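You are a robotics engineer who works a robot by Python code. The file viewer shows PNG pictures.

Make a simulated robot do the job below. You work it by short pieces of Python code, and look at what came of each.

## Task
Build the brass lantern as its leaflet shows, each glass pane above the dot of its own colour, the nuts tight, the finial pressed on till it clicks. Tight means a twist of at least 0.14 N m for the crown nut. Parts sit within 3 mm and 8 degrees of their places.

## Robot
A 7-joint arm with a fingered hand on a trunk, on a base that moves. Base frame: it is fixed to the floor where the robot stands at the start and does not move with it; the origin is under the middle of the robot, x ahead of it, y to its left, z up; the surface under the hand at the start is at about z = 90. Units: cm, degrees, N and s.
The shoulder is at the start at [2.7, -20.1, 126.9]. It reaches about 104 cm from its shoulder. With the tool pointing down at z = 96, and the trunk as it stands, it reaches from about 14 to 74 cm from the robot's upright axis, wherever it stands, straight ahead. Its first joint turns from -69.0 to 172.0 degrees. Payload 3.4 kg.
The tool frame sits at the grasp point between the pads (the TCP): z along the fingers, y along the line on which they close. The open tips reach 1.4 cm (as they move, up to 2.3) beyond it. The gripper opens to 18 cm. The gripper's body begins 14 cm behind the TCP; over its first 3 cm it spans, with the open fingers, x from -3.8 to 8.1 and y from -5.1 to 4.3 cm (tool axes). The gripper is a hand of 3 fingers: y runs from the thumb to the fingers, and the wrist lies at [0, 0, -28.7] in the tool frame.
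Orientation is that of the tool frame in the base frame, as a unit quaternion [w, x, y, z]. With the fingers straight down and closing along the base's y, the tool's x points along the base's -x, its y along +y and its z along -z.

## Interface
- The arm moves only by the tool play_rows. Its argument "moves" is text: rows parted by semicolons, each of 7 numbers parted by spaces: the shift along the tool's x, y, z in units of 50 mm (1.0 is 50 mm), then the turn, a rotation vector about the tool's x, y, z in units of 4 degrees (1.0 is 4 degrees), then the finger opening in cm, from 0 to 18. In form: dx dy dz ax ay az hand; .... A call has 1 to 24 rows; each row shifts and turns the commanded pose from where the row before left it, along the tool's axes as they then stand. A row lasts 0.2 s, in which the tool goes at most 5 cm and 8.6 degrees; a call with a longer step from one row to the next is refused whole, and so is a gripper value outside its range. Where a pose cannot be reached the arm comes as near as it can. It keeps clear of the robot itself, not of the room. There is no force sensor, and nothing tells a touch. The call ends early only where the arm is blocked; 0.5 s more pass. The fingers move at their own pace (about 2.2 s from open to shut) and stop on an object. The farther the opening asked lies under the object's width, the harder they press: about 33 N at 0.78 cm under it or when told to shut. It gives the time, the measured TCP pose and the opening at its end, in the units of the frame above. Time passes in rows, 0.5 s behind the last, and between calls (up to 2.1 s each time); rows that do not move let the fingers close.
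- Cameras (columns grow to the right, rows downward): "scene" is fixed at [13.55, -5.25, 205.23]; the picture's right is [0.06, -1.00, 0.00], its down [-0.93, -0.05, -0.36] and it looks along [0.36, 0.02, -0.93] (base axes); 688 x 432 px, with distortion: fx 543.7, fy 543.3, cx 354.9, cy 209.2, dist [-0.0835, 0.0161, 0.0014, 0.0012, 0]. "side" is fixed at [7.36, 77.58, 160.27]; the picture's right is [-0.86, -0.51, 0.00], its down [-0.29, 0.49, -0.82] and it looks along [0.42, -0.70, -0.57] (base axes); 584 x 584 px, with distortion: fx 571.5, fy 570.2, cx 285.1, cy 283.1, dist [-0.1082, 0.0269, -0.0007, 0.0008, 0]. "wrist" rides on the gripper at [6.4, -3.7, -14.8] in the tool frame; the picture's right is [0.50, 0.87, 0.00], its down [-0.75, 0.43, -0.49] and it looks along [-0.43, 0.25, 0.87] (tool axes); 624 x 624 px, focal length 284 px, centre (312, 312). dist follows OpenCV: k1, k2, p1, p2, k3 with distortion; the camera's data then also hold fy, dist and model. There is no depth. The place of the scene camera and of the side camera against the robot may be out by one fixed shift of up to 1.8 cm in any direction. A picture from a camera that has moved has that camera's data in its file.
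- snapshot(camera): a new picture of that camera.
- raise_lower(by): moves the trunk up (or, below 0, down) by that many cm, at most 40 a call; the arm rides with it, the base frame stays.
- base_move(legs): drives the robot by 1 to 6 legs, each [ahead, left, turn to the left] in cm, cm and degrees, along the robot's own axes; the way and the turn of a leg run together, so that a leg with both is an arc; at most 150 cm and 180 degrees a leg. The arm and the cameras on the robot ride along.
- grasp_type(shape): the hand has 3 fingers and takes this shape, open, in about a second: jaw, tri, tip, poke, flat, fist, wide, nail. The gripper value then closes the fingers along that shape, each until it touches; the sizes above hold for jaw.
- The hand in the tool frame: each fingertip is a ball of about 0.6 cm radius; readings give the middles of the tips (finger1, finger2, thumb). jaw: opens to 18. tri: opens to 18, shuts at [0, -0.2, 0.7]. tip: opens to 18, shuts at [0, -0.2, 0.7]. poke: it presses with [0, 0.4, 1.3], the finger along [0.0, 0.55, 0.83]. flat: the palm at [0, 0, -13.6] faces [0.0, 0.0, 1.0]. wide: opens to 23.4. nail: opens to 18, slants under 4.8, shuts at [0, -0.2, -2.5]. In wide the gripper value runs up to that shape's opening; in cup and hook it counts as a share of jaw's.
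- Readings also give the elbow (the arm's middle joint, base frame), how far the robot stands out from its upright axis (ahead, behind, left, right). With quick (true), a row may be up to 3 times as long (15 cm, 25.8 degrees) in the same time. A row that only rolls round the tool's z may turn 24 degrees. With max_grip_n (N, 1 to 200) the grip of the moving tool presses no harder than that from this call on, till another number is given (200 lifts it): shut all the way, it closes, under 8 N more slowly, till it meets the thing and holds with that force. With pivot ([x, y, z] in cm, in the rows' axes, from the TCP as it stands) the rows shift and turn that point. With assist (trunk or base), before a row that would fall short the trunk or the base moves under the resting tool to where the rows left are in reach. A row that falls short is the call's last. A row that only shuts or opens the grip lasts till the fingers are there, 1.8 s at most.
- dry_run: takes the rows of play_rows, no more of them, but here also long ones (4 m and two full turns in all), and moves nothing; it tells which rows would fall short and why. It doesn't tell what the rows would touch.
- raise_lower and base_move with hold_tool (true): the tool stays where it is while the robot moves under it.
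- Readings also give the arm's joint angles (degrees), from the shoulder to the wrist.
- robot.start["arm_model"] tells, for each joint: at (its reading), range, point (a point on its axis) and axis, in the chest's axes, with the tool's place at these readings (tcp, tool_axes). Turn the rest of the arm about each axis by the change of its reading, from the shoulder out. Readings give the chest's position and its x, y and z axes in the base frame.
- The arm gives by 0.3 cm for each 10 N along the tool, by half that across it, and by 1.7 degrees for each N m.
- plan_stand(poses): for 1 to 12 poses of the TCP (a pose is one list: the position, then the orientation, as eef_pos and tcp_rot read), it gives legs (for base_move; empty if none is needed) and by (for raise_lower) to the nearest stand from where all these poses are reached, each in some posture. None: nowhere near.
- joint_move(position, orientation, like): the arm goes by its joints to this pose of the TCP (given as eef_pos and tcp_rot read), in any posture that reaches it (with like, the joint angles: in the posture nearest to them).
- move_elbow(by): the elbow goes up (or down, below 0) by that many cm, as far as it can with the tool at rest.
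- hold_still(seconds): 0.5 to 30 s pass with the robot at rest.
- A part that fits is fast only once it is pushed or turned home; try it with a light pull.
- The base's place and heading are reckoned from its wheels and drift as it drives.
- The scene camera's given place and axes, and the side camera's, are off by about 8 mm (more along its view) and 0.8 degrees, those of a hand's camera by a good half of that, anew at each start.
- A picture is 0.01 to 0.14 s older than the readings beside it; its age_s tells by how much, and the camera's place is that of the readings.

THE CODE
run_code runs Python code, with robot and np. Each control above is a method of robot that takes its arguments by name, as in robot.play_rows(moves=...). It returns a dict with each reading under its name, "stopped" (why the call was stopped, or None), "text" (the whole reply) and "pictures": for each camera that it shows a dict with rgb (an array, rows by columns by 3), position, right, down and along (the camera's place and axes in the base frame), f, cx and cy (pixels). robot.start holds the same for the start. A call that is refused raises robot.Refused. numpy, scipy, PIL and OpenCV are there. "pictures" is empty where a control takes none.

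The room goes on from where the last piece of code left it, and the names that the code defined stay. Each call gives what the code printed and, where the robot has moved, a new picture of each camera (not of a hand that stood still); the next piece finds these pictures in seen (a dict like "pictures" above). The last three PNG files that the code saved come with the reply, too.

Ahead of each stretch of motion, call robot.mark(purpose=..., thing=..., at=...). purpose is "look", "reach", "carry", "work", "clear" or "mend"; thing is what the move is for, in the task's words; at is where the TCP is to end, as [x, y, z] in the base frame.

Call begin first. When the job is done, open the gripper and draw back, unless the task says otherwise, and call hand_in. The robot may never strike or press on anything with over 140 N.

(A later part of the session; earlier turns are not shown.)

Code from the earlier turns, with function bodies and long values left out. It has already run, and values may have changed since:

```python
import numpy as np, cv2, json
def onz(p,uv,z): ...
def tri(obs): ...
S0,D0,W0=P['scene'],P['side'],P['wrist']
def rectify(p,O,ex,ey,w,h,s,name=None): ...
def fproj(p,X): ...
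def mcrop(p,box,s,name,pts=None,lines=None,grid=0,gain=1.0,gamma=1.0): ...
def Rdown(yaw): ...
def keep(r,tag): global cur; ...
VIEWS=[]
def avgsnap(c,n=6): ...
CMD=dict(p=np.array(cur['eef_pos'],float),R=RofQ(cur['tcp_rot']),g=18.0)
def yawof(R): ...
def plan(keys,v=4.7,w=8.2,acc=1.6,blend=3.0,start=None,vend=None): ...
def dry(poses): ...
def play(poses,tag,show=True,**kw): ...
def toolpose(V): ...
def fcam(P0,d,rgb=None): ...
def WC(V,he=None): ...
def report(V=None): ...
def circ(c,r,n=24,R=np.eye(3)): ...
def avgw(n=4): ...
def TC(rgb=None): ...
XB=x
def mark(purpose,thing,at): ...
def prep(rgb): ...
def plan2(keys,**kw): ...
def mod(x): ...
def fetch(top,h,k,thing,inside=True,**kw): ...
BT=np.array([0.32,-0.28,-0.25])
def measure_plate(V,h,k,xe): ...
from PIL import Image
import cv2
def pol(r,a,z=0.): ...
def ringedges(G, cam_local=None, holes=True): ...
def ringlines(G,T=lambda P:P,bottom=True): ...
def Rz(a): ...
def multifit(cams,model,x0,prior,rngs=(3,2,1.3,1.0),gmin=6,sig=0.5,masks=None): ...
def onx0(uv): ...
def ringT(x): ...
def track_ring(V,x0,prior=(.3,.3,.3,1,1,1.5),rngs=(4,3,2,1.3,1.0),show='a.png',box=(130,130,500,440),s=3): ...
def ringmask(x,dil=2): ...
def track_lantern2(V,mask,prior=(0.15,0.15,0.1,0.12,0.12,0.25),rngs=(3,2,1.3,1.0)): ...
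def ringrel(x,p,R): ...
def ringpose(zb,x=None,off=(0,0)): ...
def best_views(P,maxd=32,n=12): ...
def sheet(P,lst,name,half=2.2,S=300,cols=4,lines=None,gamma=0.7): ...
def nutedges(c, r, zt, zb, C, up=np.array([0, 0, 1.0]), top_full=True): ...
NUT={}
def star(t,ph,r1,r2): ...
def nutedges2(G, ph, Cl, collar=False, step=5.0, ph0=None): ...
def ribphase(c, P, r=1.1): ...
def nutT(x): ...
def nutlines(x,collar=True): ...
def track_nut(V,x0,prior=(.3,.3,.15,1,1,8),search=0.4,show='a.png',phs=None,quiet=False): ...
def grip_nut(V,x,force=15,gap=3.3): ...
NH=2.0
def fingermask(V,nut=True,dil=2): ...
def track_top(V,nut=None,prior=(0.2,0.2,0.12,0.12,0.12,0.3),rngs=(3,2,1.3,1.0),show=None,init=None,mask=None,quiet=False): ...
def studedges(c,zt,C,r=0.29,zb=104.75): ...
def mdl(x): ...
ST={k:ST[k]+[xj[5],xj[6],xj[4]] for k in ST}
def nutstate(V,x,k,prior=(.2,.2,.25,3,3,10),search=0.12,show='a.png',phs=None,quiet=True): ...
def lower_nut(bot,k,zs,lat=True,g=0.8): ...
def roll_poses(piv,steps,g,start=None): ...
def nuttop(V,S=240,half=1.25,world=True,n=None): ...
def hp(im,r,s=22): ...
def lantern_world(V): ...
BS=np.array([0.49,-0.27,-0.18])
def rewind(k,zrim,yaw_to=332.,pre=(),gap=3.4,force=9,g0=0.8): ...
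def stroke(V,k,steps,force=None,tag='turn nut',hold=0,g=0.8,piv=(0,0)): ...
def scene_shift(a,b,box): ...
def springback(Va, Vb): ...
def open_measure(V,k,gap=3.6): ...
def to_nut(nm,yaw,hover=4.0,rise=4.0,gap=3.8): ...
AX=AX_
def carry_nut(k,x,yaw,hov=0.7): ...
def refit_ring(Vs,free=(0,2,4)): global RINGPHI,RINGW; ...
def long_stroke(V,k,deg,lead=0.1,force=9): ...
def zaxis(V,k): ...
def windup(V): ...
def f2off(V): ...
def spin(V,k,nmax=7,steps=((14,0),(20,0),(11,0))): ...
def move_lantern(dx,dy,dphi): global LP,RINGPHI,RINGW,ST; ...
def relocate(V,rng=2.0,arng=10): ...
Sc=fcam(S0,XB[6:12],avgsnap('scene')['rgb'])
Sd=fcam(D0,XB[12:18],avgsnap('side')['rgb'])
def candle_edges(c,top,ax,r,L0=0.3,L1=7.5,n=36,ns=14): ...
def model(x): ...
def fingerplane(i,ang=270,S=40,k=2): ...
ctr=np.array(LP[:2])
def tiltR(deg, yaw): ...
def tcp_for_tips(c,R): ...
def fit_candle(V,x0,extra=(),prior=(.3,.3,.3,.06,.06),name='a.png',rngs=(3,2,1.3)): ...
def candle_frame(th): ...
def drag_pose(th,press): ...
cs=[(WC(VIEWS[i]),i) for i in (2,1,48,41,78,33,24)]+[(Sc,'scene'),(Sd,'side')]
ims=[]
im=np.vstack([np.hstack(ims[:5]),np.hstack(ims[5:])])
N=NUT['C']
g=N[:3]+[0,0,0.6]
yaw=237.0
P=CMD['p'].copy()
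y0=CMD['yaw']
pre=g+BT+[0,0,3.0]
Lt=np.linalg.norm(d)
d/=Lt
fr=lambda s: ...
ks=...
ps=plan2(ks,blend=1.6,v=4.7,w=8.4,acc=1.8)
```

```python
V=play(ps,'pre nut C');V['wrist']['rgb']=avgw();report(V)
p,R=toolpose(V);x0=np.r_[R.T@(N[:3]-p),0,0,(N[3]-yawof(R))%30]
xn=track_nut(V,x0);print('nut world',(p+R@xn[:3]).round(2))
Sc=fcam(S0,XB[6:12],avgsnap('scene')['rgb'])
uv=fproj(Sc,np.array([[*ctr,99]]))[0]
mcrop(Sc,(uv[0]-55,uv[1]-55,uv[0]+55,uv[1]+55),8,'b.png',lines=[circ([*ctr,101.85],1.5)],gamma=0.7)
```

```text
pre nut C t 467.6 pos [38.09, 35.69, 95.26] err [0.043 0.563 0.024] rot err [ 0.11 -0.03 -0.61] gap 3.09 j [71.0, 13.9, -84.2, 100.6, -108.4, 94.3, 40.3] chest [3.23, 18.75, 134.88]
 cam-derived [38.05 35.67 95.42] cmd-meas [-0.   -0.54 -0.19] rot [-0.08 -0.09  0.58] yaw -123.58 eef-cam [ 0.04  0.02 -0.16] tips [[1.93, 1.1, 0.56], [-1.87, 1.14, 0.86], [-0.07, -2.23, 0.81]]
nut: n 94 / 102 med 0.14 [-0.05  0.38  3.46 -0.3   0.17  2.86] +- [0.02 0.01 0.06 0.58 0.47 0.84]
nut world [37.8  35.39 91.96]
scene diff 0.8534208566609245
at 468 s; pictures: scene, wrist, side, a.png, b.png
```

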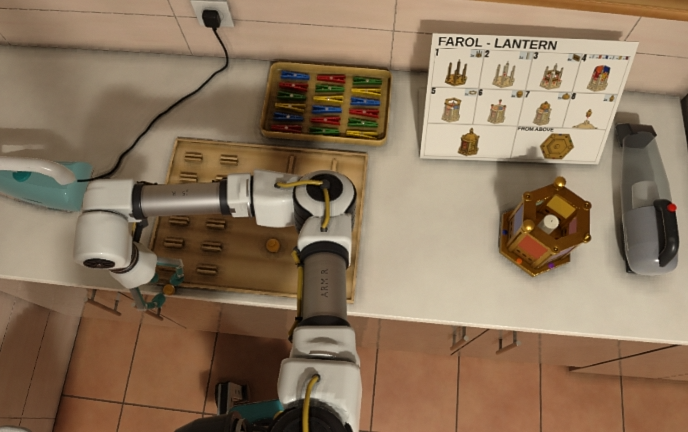

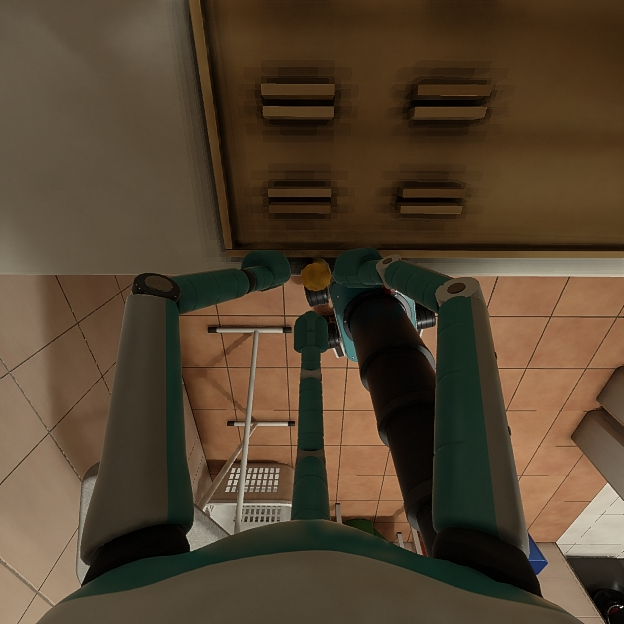

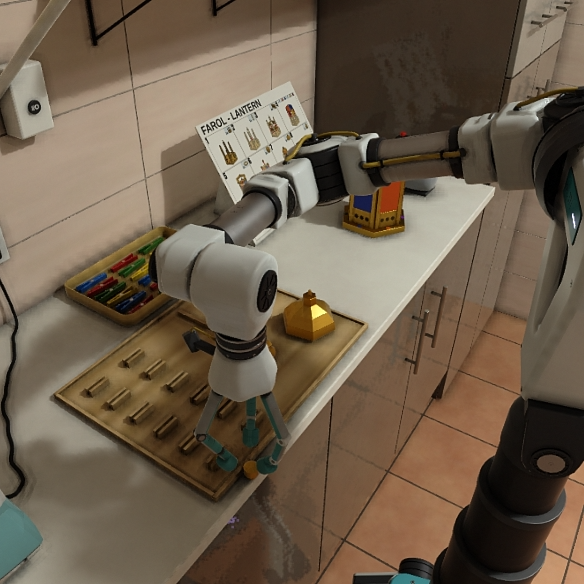

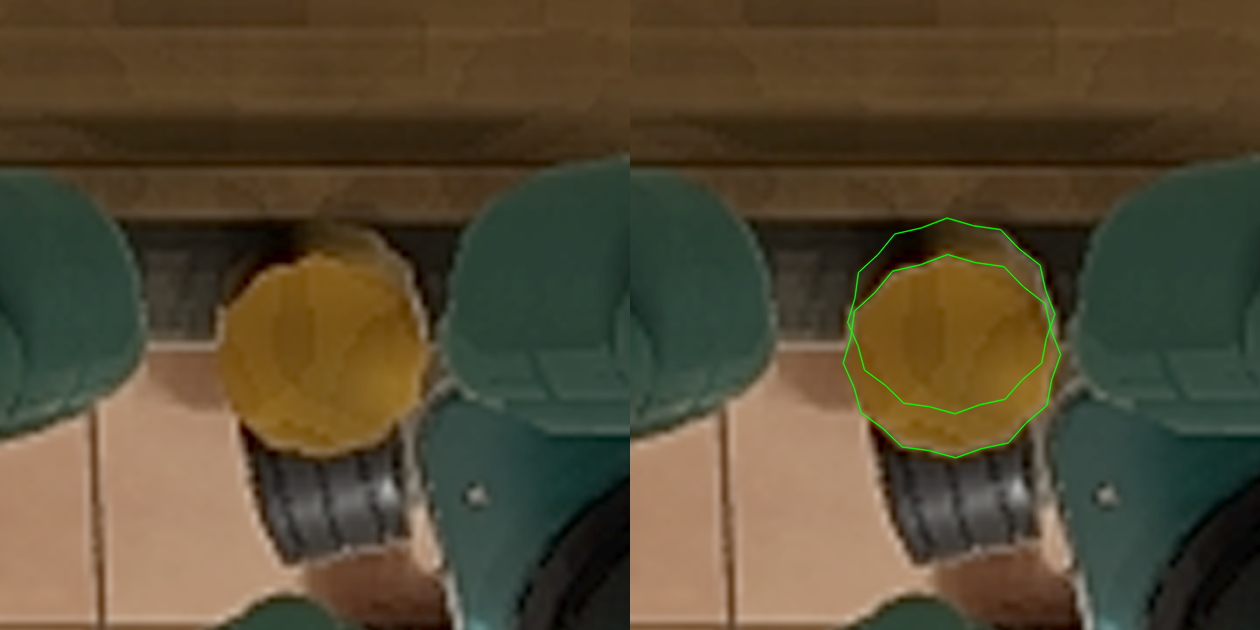

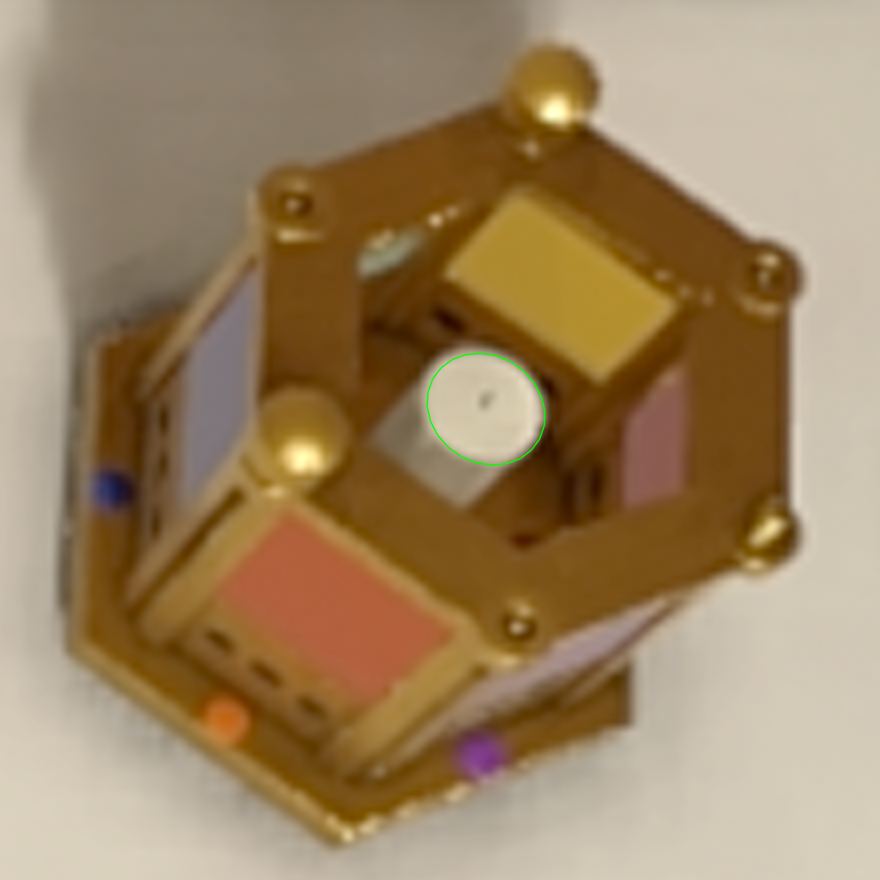

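```python
c=WC(V);uv=fproj(TC(),xn[:3][None])[0];x0_,y0_=int(uv[0]-45),int(uv[1]-50)
for yy in (166,222): print([onz(c,(x0_+(180-3)/7,y0_+(yy-3)/7),z).round(2) for z in (91.2,91.3,91.4)])
p,R=toolpose(V);AXg=np.array([-0.07,0.03])
xq=xn.copy();xq[:3]+=(xn[:3]-TC()['position'])/(xn[2]-TC()['position'][2])*0.03
tgt=CMD['p']+R@[xq[0]-AXg[0],xq[1]-AXg[1],0]+[0,0,-(xq[2]-0.76)]
yy=CMD['yaw']
ps=plan([(tgt+[0,0,1.5],yy,3.2),(tgt,yy,3.2,1.0)],blend=0.6,acc=1.0);print(len(ps))
V=play(ps,'at nut');V['wrist']['rgb']=avgw();report(V)
x2=track_nut(V,np.r_[AXg,0.76,0,0,xn[5]],show='b.png');p,R=toolpose(V);print('nut world',(p+R@x2[:3]).round(2),'tips world',[(p+R@(t+np.r_[AXg,0])).round(2) for t in V['tips']])
```

```text
[array([39.69, 36.75, 91.2 ]), array([39.72, 36.74, 91.3 ]), array([39.75, 36.73, 91.4 ])]
[array([39.1, 36.8, 91.2]), array([39.13, 36.79, 91.3 ]), array([39.16, 36.78, 91.4 ])]
4
at nut t 468.7 pos [37.91, 35.39, 92.77] err [0.051 0.564 0.264] rot err [ 0.14  0.08 -0.46] gap 3.11 j [69.1, 14.4, -85.9, 100.1, -110.6, 92.3, 39.7] chest [3.23, 18.73, 134.88]
 cam-derived [37.79 35.34 92.72] cmd-meas [ 0.07 -0.51 -0.21] rot [-0.09 -0.11  0.51] yaw -123.51 eef-cam [0.12 0.05 0.05] tips [[1.94, 1.16, 0.69], [-1.87, 1.14, 0.86], [0.01, -2.17, 0.67]]
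nut: n 98 / 102 med 0.16 [-0.11 -0.    0.85 -0.36  0.62  3.19] +- [0.02 0.01 0.04 0.46 0.37 0.75]
nut world [37.69 35.4  91.87] tips world [array([38.69, 33.31, 92.02]), array([35.52, 35.43, 91.86]), array([38.92, 37.15, 92.05])]
at 469 s; pictures: scene, wrist, side, b.png
```

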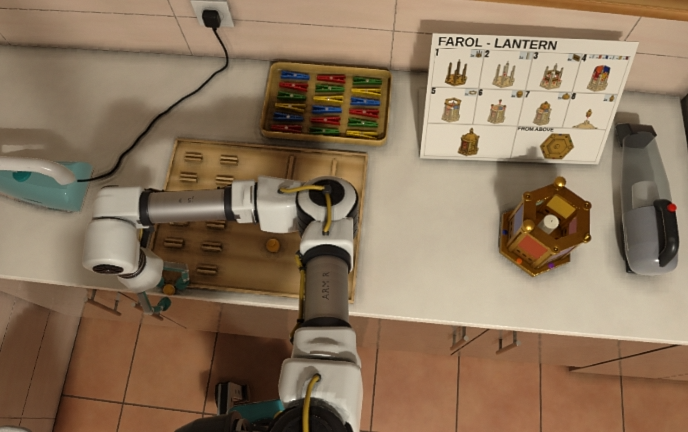

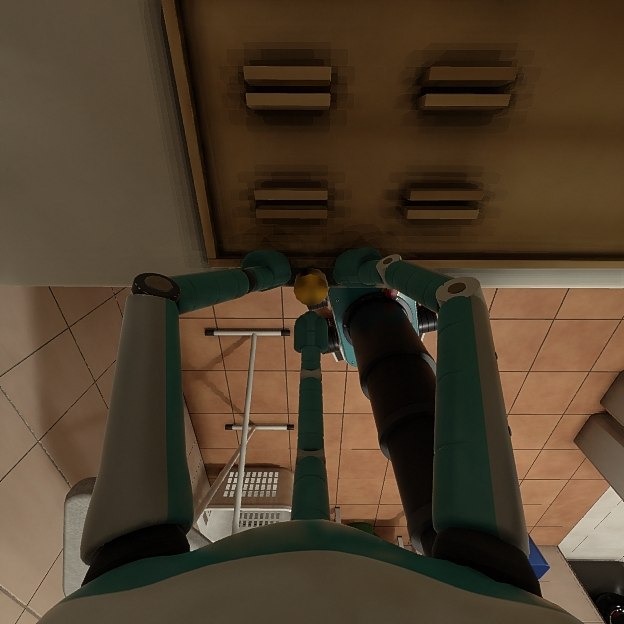

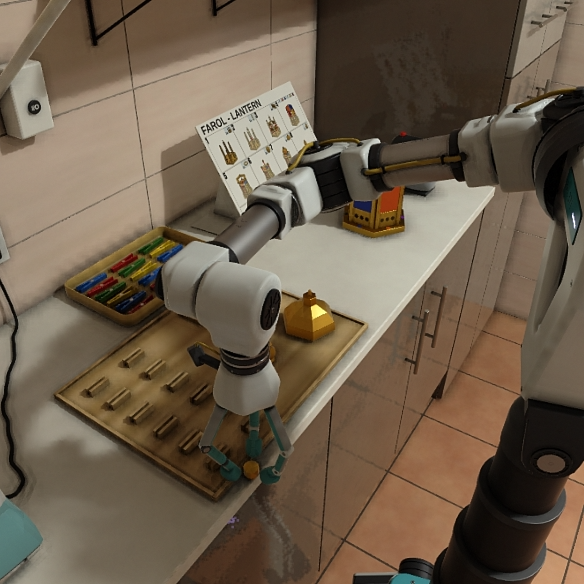

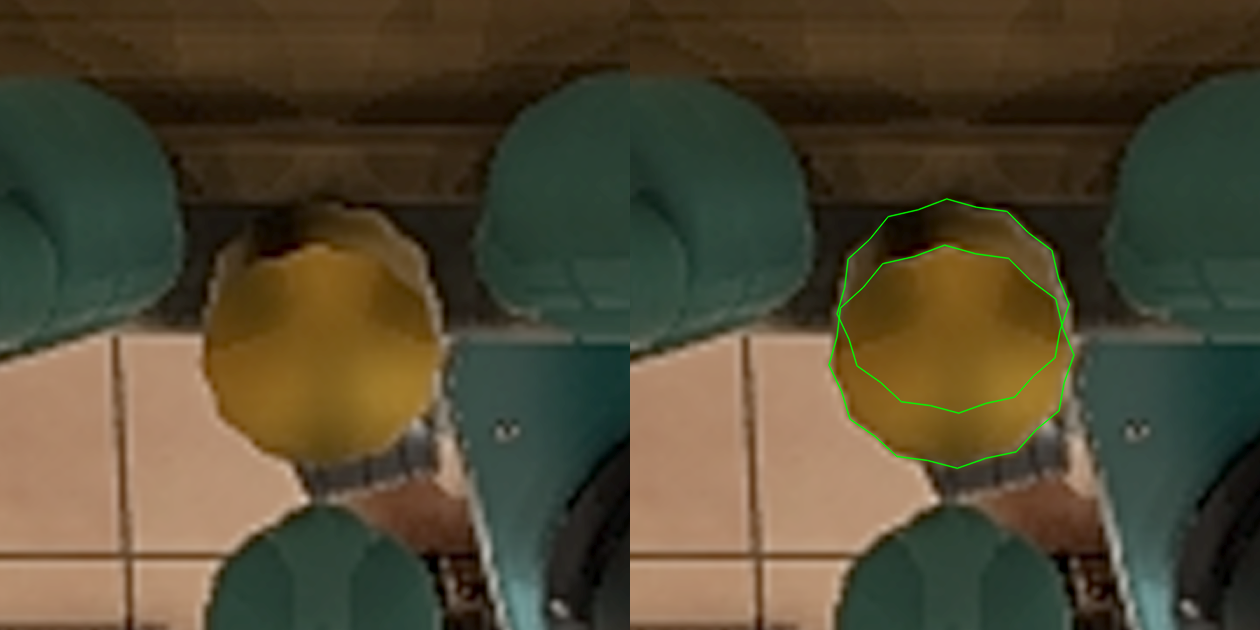

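```python
P=CMD['p'].copy();Rc=CMD['R'];dxy=R@np.r_[x2[:2]-AXg,0]*0.7
ps=[(P+dxy+[0,0,-0.1],Rc,2.6),(P+dxy+[0,0,-0.24],Rc,2.6),(P+dxy+[0,0,-0.24],Rc,0.8),(P+dxy+[0,0,-0.24],Rc,0.8)]
V=play(ps,'grip nut',max_grip_n=6);V['wrist']['rgb']=avgw();report(V)
x=track_nut(V,np.r_[AXg,0.61,0,0,x2[5]],prior=(.3,.3,.1,2,2,8),search=0.2,show='c.png')
```

```text
grip nut t 469.6 pos [37.92, 35.36, 92.45] err [0.074 0.498 0.184] rot err [ 0.33 -0.1  -0.61] gap 2.61 j [68.9, 14.4, -86.0, 100.1, -110.9, 92.0, 39.8] chest [3.22, 18.72, 134.88]
 cam-derived [37.8 35.3 92.5] cmd-meas [ 0.05 -0.44 -0.23] rot [-0.24  0.09  0.63] yaw -123.63 eef-cam [ 0.12  0.06 -0.05] tips [[1.38, 0.76, 0.67], [-1.27, 0.61, 0.59], [-0.02, -1.64, 0.64]]
nut: n 70 / 102 med 0.17 [-0.01 -0.03  0.75 -0.29  0.28  4.49] +- [0.02 0.01 0.05 0.87 0.54 0.9 ]
at 470 s; pictures: scene, wrist, side, c.png
```

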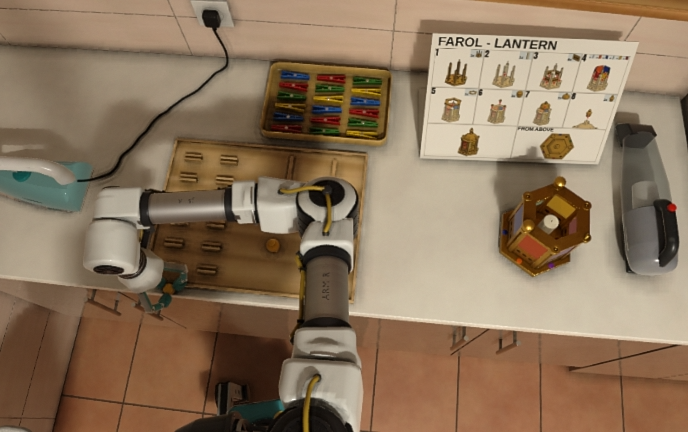

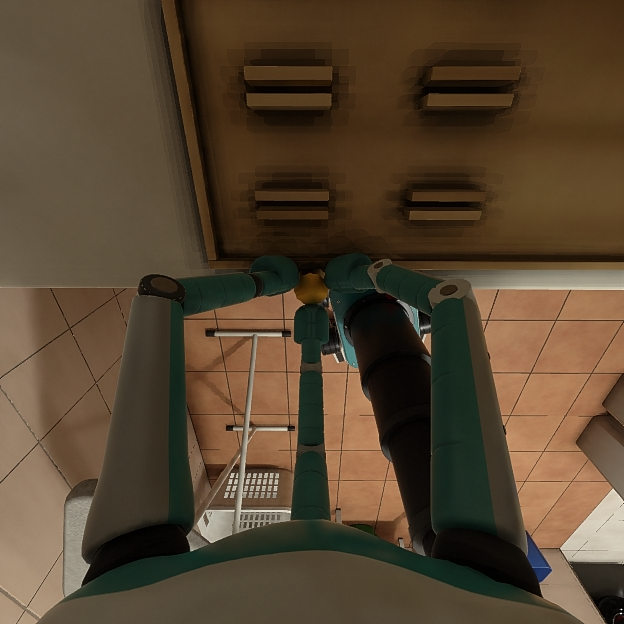

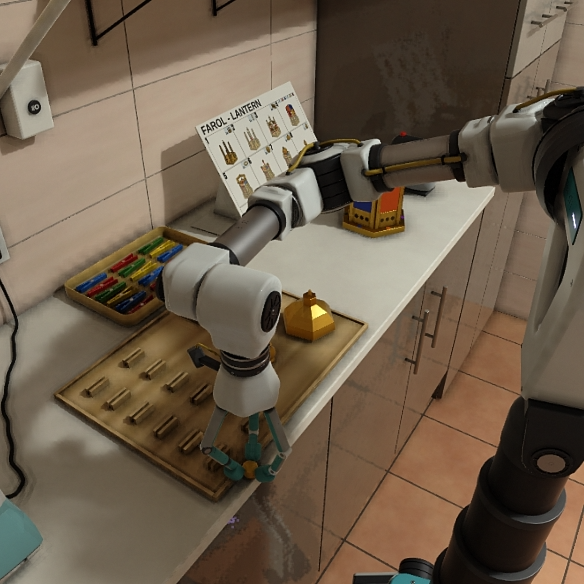

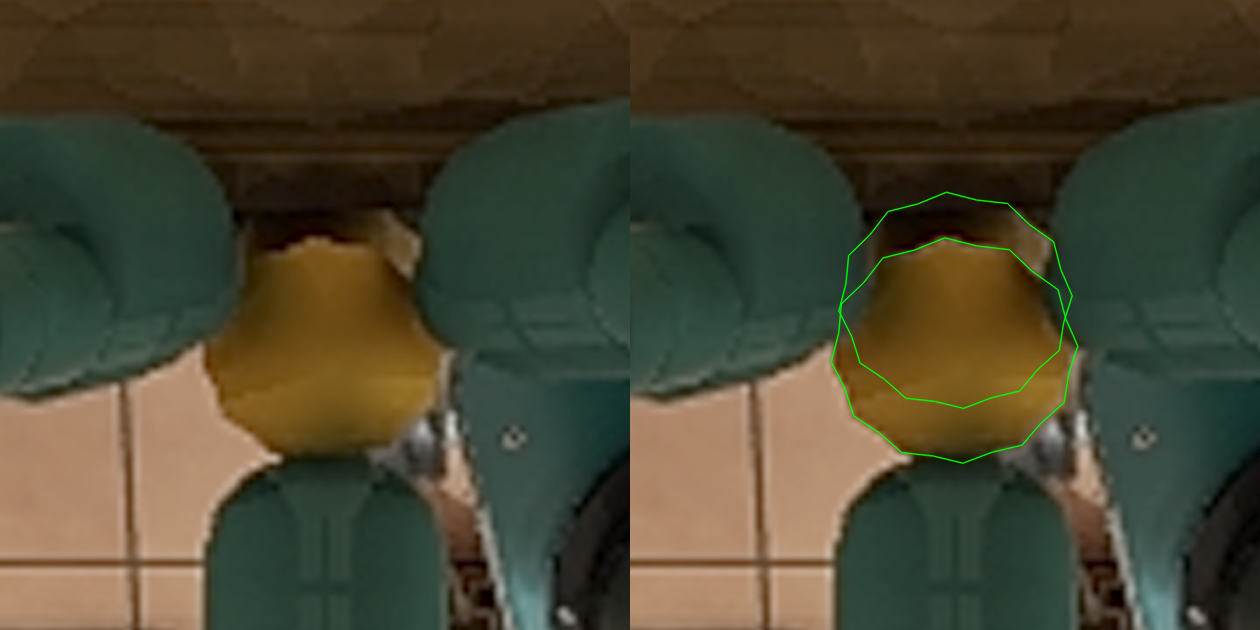

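```python
for i in (139,140,141,144):
    print(i,VIEWS[i]['tag'],VIEWS[i]['gap'],VIEWS[i]['tips'].tolist(),np.linalg.norm(VIEWS[i]['tips'][:,:2],axis=1).round(2),VIEWS[i].get('nut'))
print(cur['text'])
r=robot.dry_run(moves='0 0 0 0 0 0 0.8');print(r['text'],r.keys())
im0=VIEWS[139]['wrist']['rgb'];im1=avgw()
box=(255,235,370,350)
a=mcrop(dict(TC(),rgb=im0),box,6,None,gamma=0.6);b=mcrop(dict(TC(),rgb=im1),box,6,None,gamma=0.5)
Image.fromarray(np.hstack([a,b])).save('a.png')
```

```text
139 grip nut 2.0 [[1.41, 0.81, 0.62], [-1.35, 0.83, 0.73], [-0.08, -1.54, 0.71]] [1.63 1.58 1.54] None
140 nut over 2.13 [[1.28, 0.75, 0.57], [-1.32, 0.74, 0.76], [0.0, -1.6, 0.67]] [1.48 1.51 1.6 ] [-0.061 -0.036  0.09   0.426  0.56   9.23 ]
141 nut down 2.13 [[1.28, 0.75, 0.57], [-1.32, 0.74, 0.76], [0.0, -1.6, 0.67]] [1.48 1.51 1.6 ] [-0.07  -0.03   0.111  0.071  0.586  8.493]
144 regrip 1.85 [[1.28, 0.66, 0.71], [-1.37, 0.82, 0.72], [-0.04, -1.46, 0.72]] [1.44 1.6  1.46] [-0.157  0.049 -0.052  0.899  0.325  6.303]
time: 469.6
eef_pos: [37.92, 35.36, 92.45]
tcp_rot: [-0.003, 0.957, -0.289, 0.0]
finger_gap: 2.61
shape: jaw
fingertips: [[1.38, 0.76, 0.67], [-1.27, 0.61, 0.59], [-0.02, -1.64, 0.64]]
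joint angles: [68.9, 14.4, -86.0, 100.1, -110.9, 92.0, 39.8]
elbow: [44.9, 0.46, 121.26]
joints allow a turn about the tool's z of: [140.0, -210.0]
trunk travel left (down, up): [-45.2, 9.0]
robot x, y, heading: [2.95, 18.67, 11.6]
stands out: [48.8, 27.3, 24.8, 32.6]
chest position: [3.22, 18.72, 134.88]
chest axes: [[0.9795, 0.2013, -0.007], [-0.2013, 0.9795, 0.0022], [0.0073, -0.0008, 1.0]]
every row is in reach
fingertips at the last pose, as now bent (base frame): [[38.6, 33.8, 91.7], [36.4, 35.4, 91.7], [38.7, 36.6, 91.7]] dict_keys(['stopped', 'text', 'every row is in reach', 'fingertips at the last pose, as now bent (base frame)', 'pictures'])
at 470 s; pictures: scene, wrist, side, a.png
```

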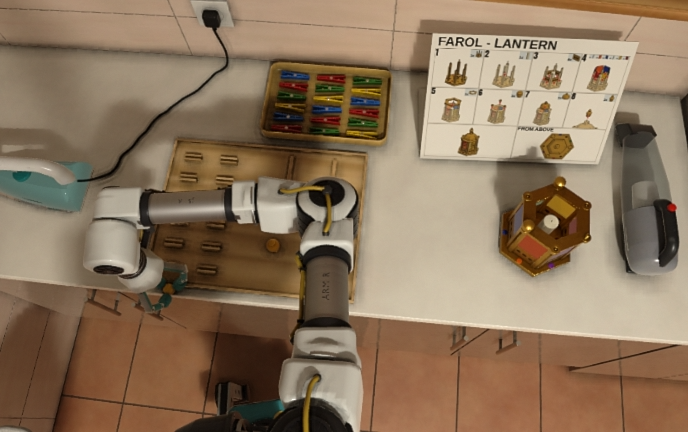

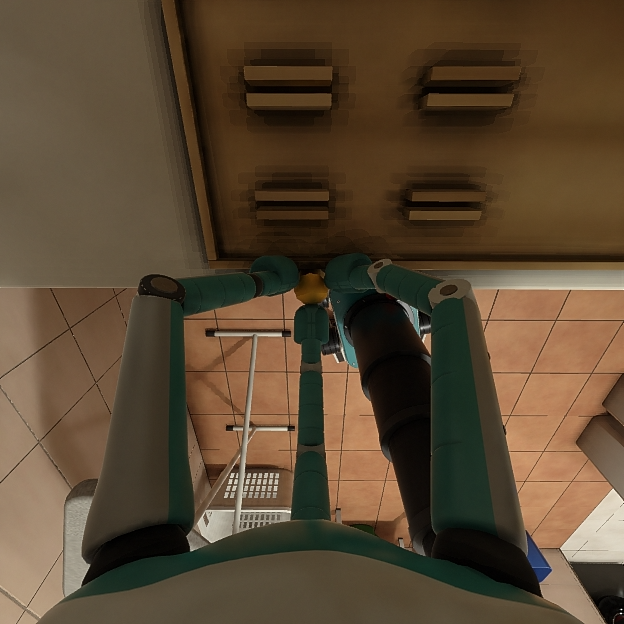

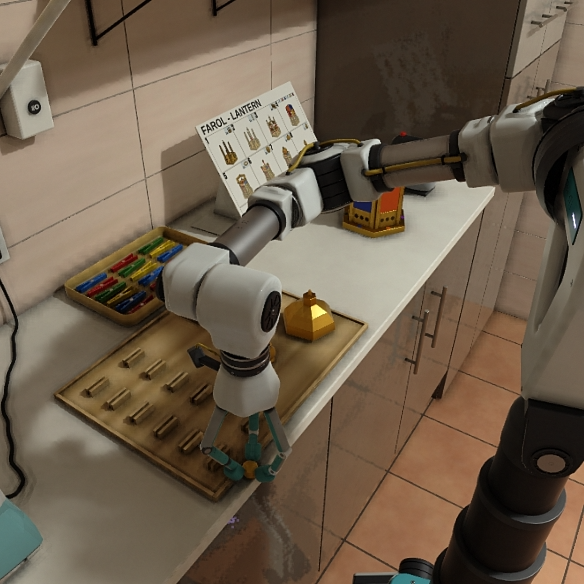

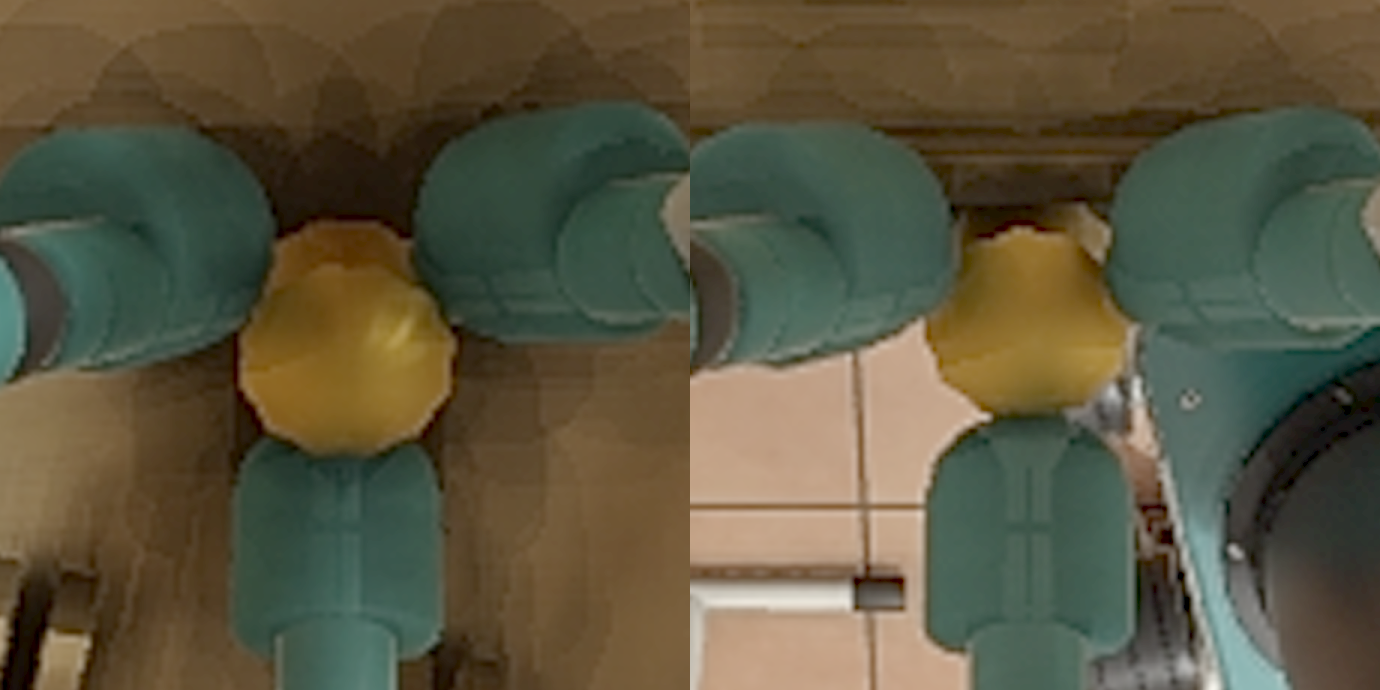

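```python
mark('carry','nut',np.r_[ST[4][:2],107.3])
P=CMD['p'].copy()
V=play([(P+[0,0,0.12],Rc,0.8),(P+[0,0,0.3],Rc,0.8),(P+[0,0,0.45],Rc,0.8)],'lift nut',max_grip_n=7);V['wrist']['rgb']=avgw(6);report(V)
x=track_nut(V,x,prior=(.3,.3,.3,3,3,8),search=0.2,show='c.png')
b=mcrop(dict(TC(),rgb=V['wrist']['rgb']),box,6,None,gamma=0.5);a=mcrop(dict(TC(),rgb=im1),box,6,None,gamma=0.5)
Image.fromarray(np.hstack([a,b])).save('a.png')
```

```text
lift nut t 470.6 pos [37.93, 35.11, 92.67] err [ 0.084  0.248 -0.046] rot err [ 0.22 -0.07 -0.61] gap 2.53 j [69.1, 14.4, -85.8, 100.2, -110.5, 92.3, 39.8] chest [3.22, 18.74, 134.88]
 cam-derived [37.92 35.29 92.79] cmd-meas [-0.08 -0.43 -0.07] rot [-0.08 -0.13  0.56] yaw -123.56 eef-cam [ 0.01 -0.18 -0.12] tips [[1.28, 0.78, 0.64], [-1.22, 0.75, 0.54], [-0.02, -1.64, 0.64]]
nut: n 64 / 102 med 0.12 [ 0.   -0.04  0.8  -0.19  0.95  5.83] +- [0.02 0.01 0.05 0.94 0.5  0.86]
at 471 s; pictures: scene, wrist, side, c.png, a.png
```

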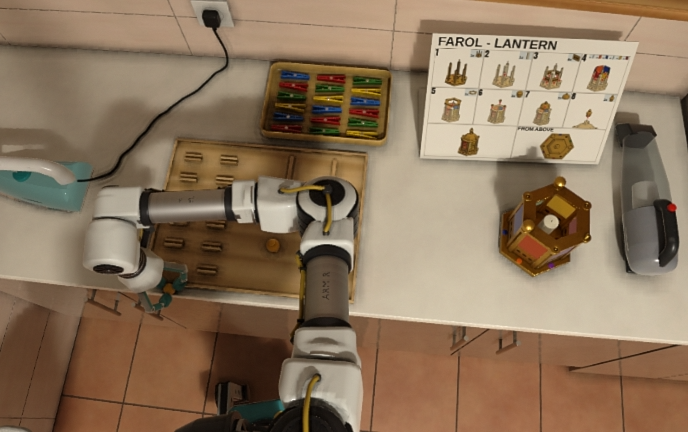

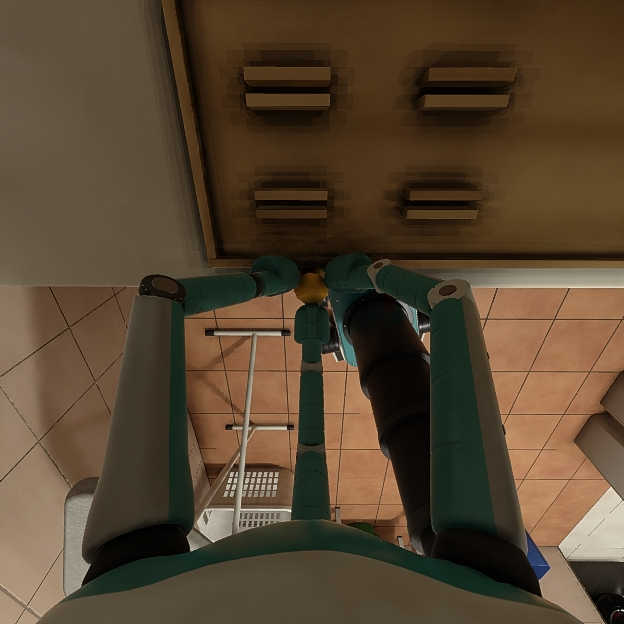

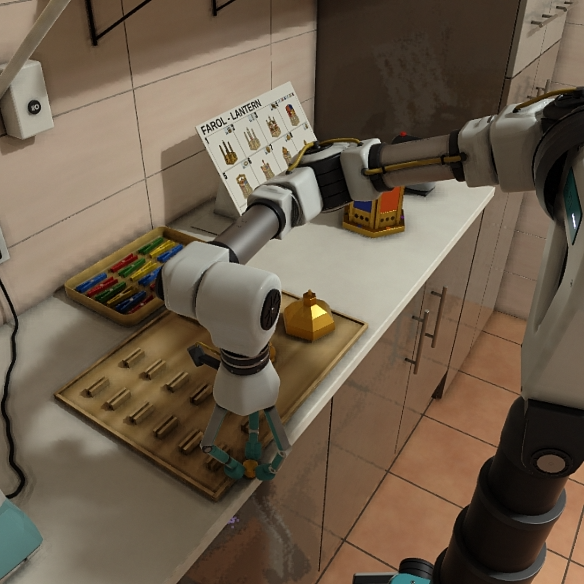

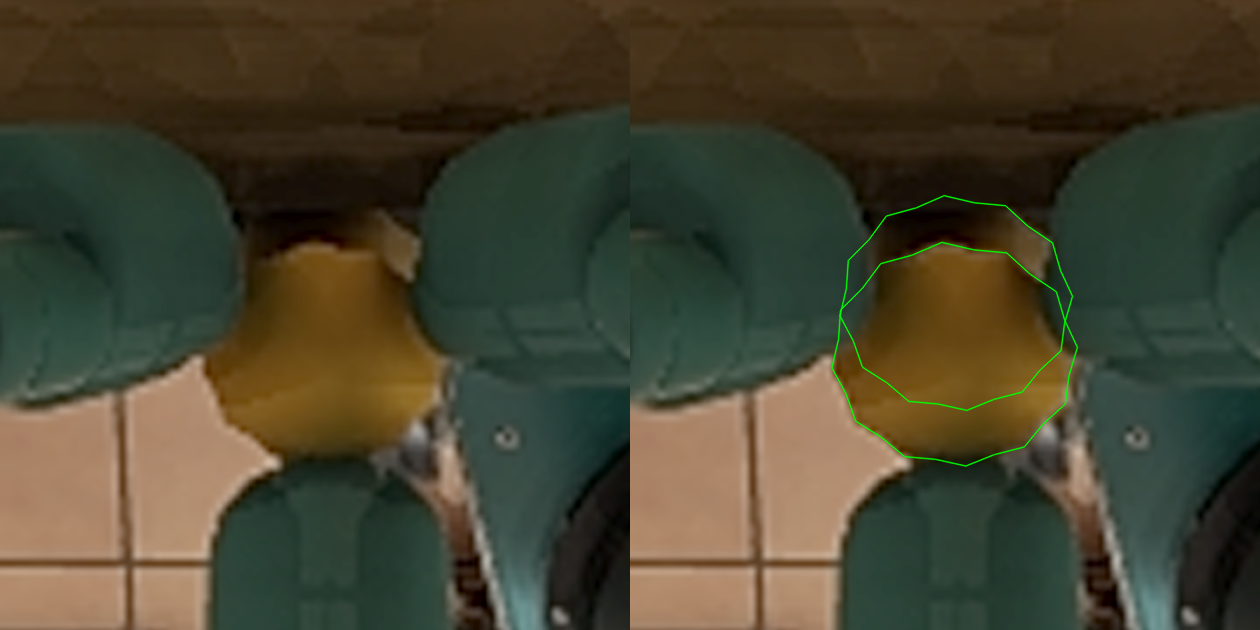

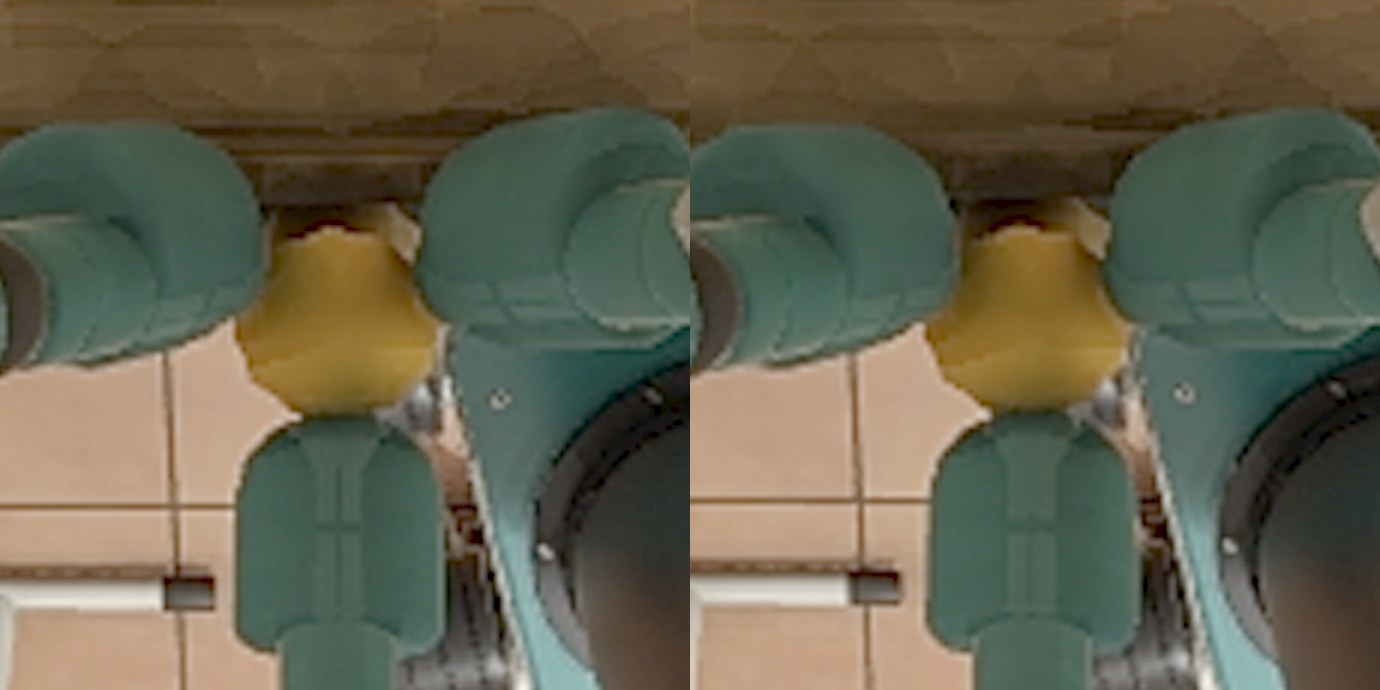

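```python
k=4;yaw=315.;x[2]=0.74
P=CMD['p'].copy();y0=CMD['yaw']
over=np.r_[ST[k][:2],106.06+0.7+NH+x[2]]+BS-Rdown(yaw)@np.r_[x[:2]-AX,0]
d=over[:2]-P[:2];Lt=np.linalg.norm(d);d/=Lt;fr=lambda s:y0+(yaw-y0)*(0.05+0.95*s/Lt)
ps=plan2([(P+[0,0,2.6],y0,None,0.8,1.2),(P+[4.0,-3.5,6.5],fr(4),None,0.8,3.0),(np.r_[P[:2]+d*(Lt-48)+[2.5,0],109.0],fr(Lt-48),None,0.8),(np.r_[over[:2]-d*14,113.0],fr(Lt-12),None,0.8),(np.r_[over[:2]-d*4,113.0],fr(Lt-3),None,0.8),(over+[0,0,2.0],yaw,None,0.8,3.0),(over,yaw,None,0.8,1.2)],blend=1.4,v=4.5,w=8.4,acc=1.3)
print(len(ps),[np.round(q[0],1).tolist() for q in ps])
r=dry(ps);assert 'every row is in reach' in r['text']
V=play(ps,'nut over');V['wrist']['rgb']=avgw();report(V)
x,p,R,bot=nutstate(V,x,k,search=0.2,quiet=False)
track_top(V,x,show='b.png',quiet=True)
```

```text
27 [[37.8, 34.9, 93.7], [37.9, 34.8, 94.9], [38.6, 34.2, 96.0], [40.1, 32.9, 97.5], [41.8, 31.1, 99.2], [42.2, 27.7, 100.3], [42.6, 23.6, 101.5], [43.0, 19.4, 102.8], [43.4, 15.2, 104.0], [43.8, 11.0, 105.2], [44.2, 6.8, 106.5], [44.6, 2.6, 107.7], [45.0, -1.6, 108.9], [45.3, -5.9, 109.5], [45.5, -10.3, 110.0], [45.7, -14.6, 110.5], [46.0, -19.0, 111.1], [46.2, -23.3, 111.6], [46.4, -27.7, 112.1], [46.7, -32.0, 112.6], [47.0, -36.4, 113.0], [47.5, -40.7, 113.0], [48.0, -44.6, 113.0], [48.4, -47.3, 112.2], [48.6, -49.0, 111.3], [48.6, -49.3, 110.2], [48.6, -49.3, 109.3]]
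27 rows; dry: every row is in reach
fingertips at the last pose, as now bent (base frame): [[49.6, -48.6, 108.8], [47.8, -50.3, 108.8], [47.0, -47.9, 108.8]]
nut over t 477.3 pos [48.19, -48.91, 109.37] err [-0.435  0.395  0.05 ] rot err [ 0.12  0.3  -0.33] gap 0.71 j [76.1, 99.5, -73.3, 66.8, -89.3, 93.5, -155.4] chest [3.17, 17.96, 134.97]
 cam-derived [ 48.23 -49.01 109.43] cmd-meas [ 0.39 -0.29 -0.11] rot [ 0.01 -0.19  0.29] yaw -45.29 eef-cam [-0.04  0.1  -0.06] tips [[0.79, 0.43, 0.71], [-0.92, 0.44, 0.73], [-0.02, -0.98, 0.71]]
nut: n 17 / 102 med 0.16 [ 0.1  -0.27  0.9   1.14 -2.84  3.88] +- [0.05 0.05 0.17 1.99 1.02 2.1 ]
top: n 236 / 243 med 0.20 p [ 48.08 -48.85 109.54] yaw -45.27 sd [0.01 0.01 0.01 0.04 0.04 0.05] cmd-fit [ 0.55 -0.46 -0.22] [ 0.08 -0.3   0.27] read-fit [ 0.15 -0.17 -0.11]
 nut in hand [ 0.1  -0.27  0.9   1.14 -2.84  3.88] | bottom z 106.64 off [-0.33  0.3 ] rim off [-0.22  0.35] lean [3.1 1.3] world phase 18.6 | tcp z 109.54 stud in tool [0.01 0.14] cmd-fit [ 0.55 -0.46 -0.22] [ 0.08 -0.3   0.27] read-fit [ 0.15 -0.17 -0.11] yaw read-fit -0.02
at 477 s; pictures: scene, wrist, side, a.png, b.png
```

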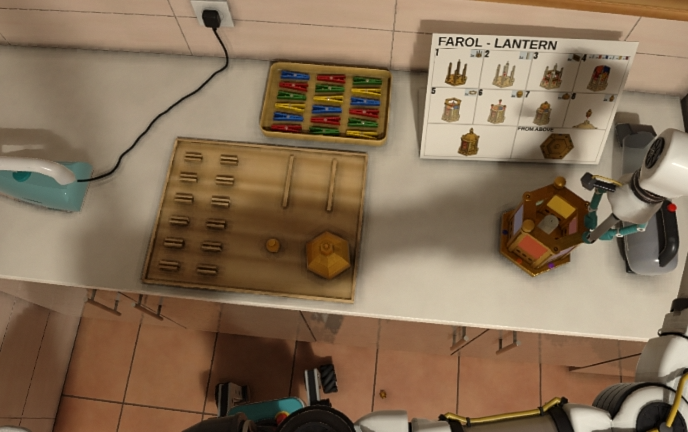

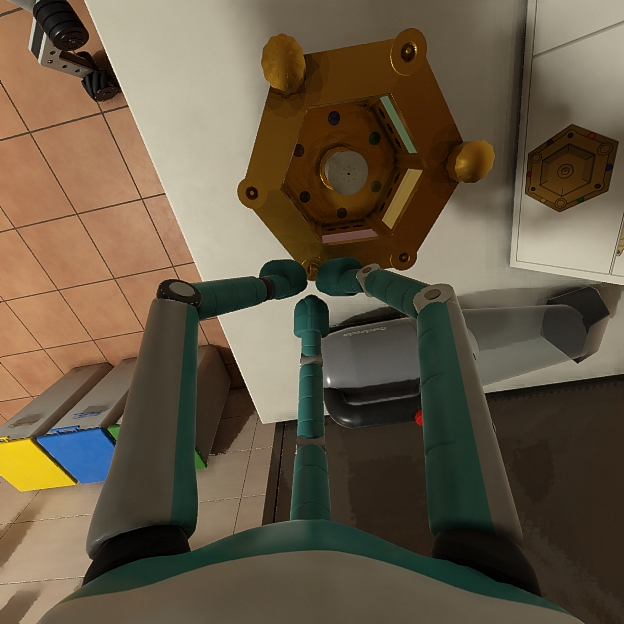

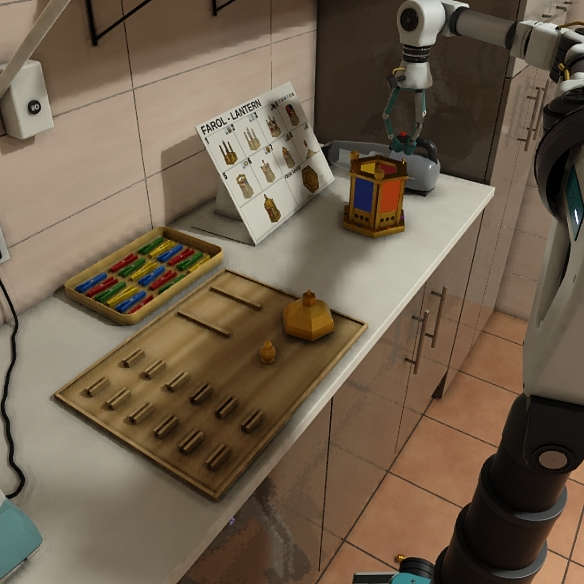

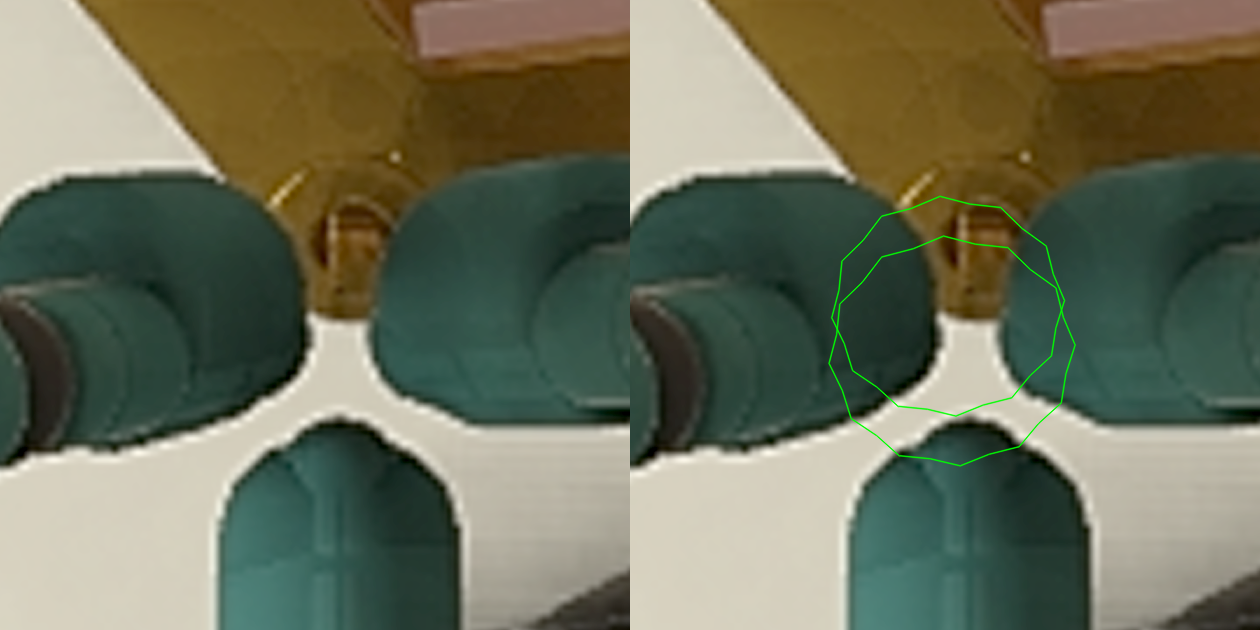

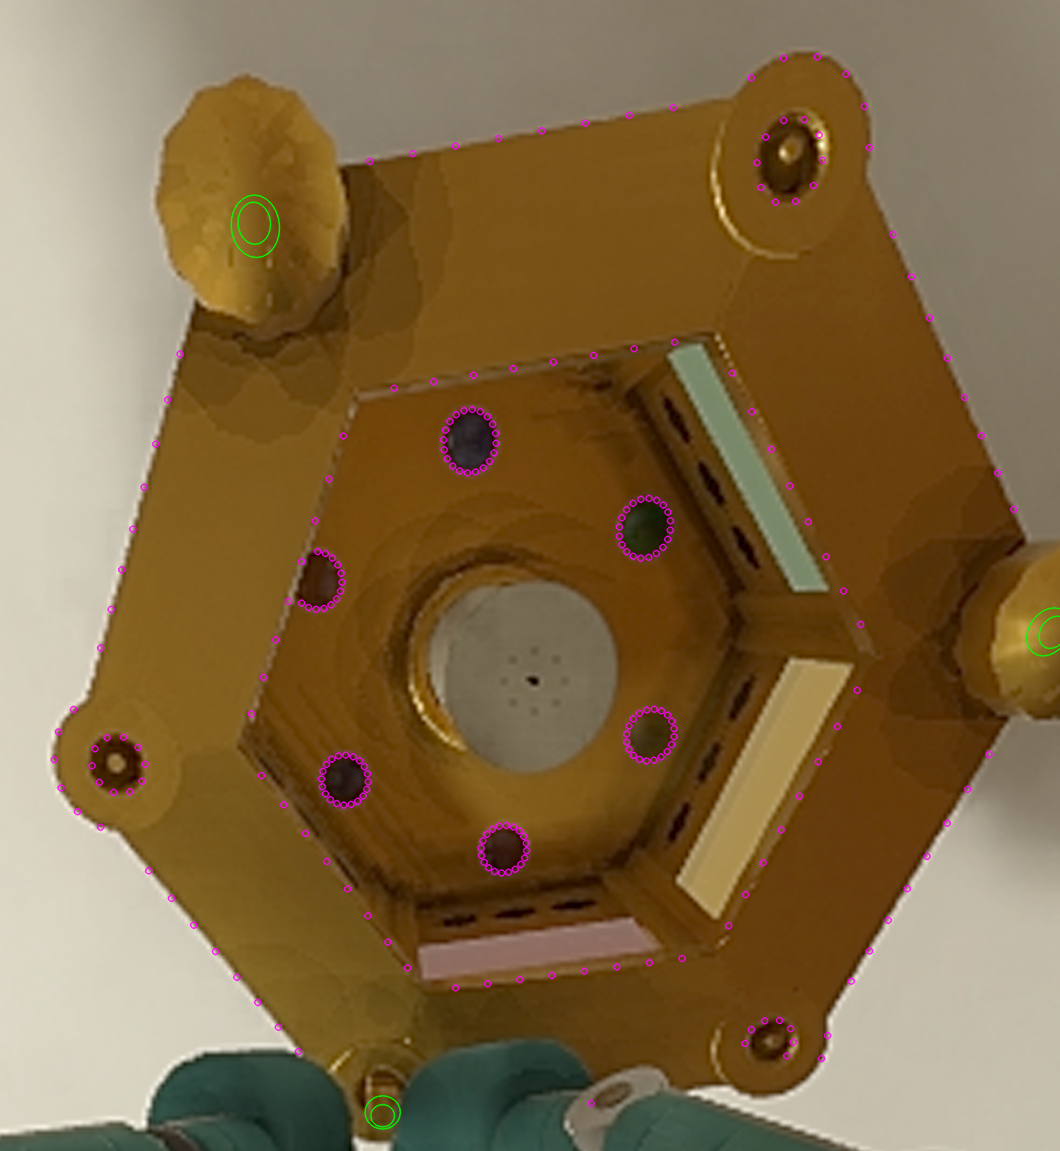

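```python
Sc=fcam(S0,XB[6:12],avgsnap('scene',10)['rgb']);Sd=fcam(D0,XB[12:18],avgsnap('side',10)['rgb'])
a=mcrop(Sc,(362,374,402,414),16,None,grid=10,gamma=0.7);b=mcrop(Sd,(380,538,420,578),16,None,grid=10,gamma=0.7)
Image.fromarray(np.hstack([a,b])).save('a.png')
mcrop(Sc,(150,280,560,432),3.5,'b.png',gamma=0.7)
mcrop(Sd,(180,330,584,584),3.2,'c.png',gamma=0.7)
print(tri([(Sc,(382,394)),(Sd,(400,558))]),onz(Sc,(382,394),1.1),onz(Sd,(400,558),1.1))
print(cur['text'])
```

```text
scene diff 0.8545367678725236
side diff 0.8236604350409708
(array([ 21.904, -14.036,   1.675]), [0.27, 0.27]) [ 22.198 -14.036   1.1  ] [ 21.683 -14.382   1.1  ]
time: 477.3
eef_pos: [48.19, -48.91, 109.37]
tcp_rot: [-0.002, 0.925, 0.38, -0.002]
finger_gap: 0.71
shape: jaw
fingertips: [[0.79, 0.43, 0.71], [-0.92, 0.44, 0.73], [-0.02, -0.98, 0.71]]
joint angles: [76.1, 99.5, -73.3, 66.8, -89.3, 93.5, -155.4]
elbow: [13.5, -38.79, 136.88]
joints allow a turn about the tool's z of: [320.0, -10.0]
trunk travel left (down, up): [-45.2, 9.0]
robot x, y, heading: [2.95, 18.67, 11.6]
stands out: [37.3, 27.4, 24.8, 86.1]
chest position: [3.17, 17.96, 134.97]
chest axes: [[0.9795, 0.2013, -0.0051], [-0.2013, 0.9795, 0.0074], [0.0065, -0.0062, 1.0]]
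at 477 s; pictures: a.png, b.png, c.png
```

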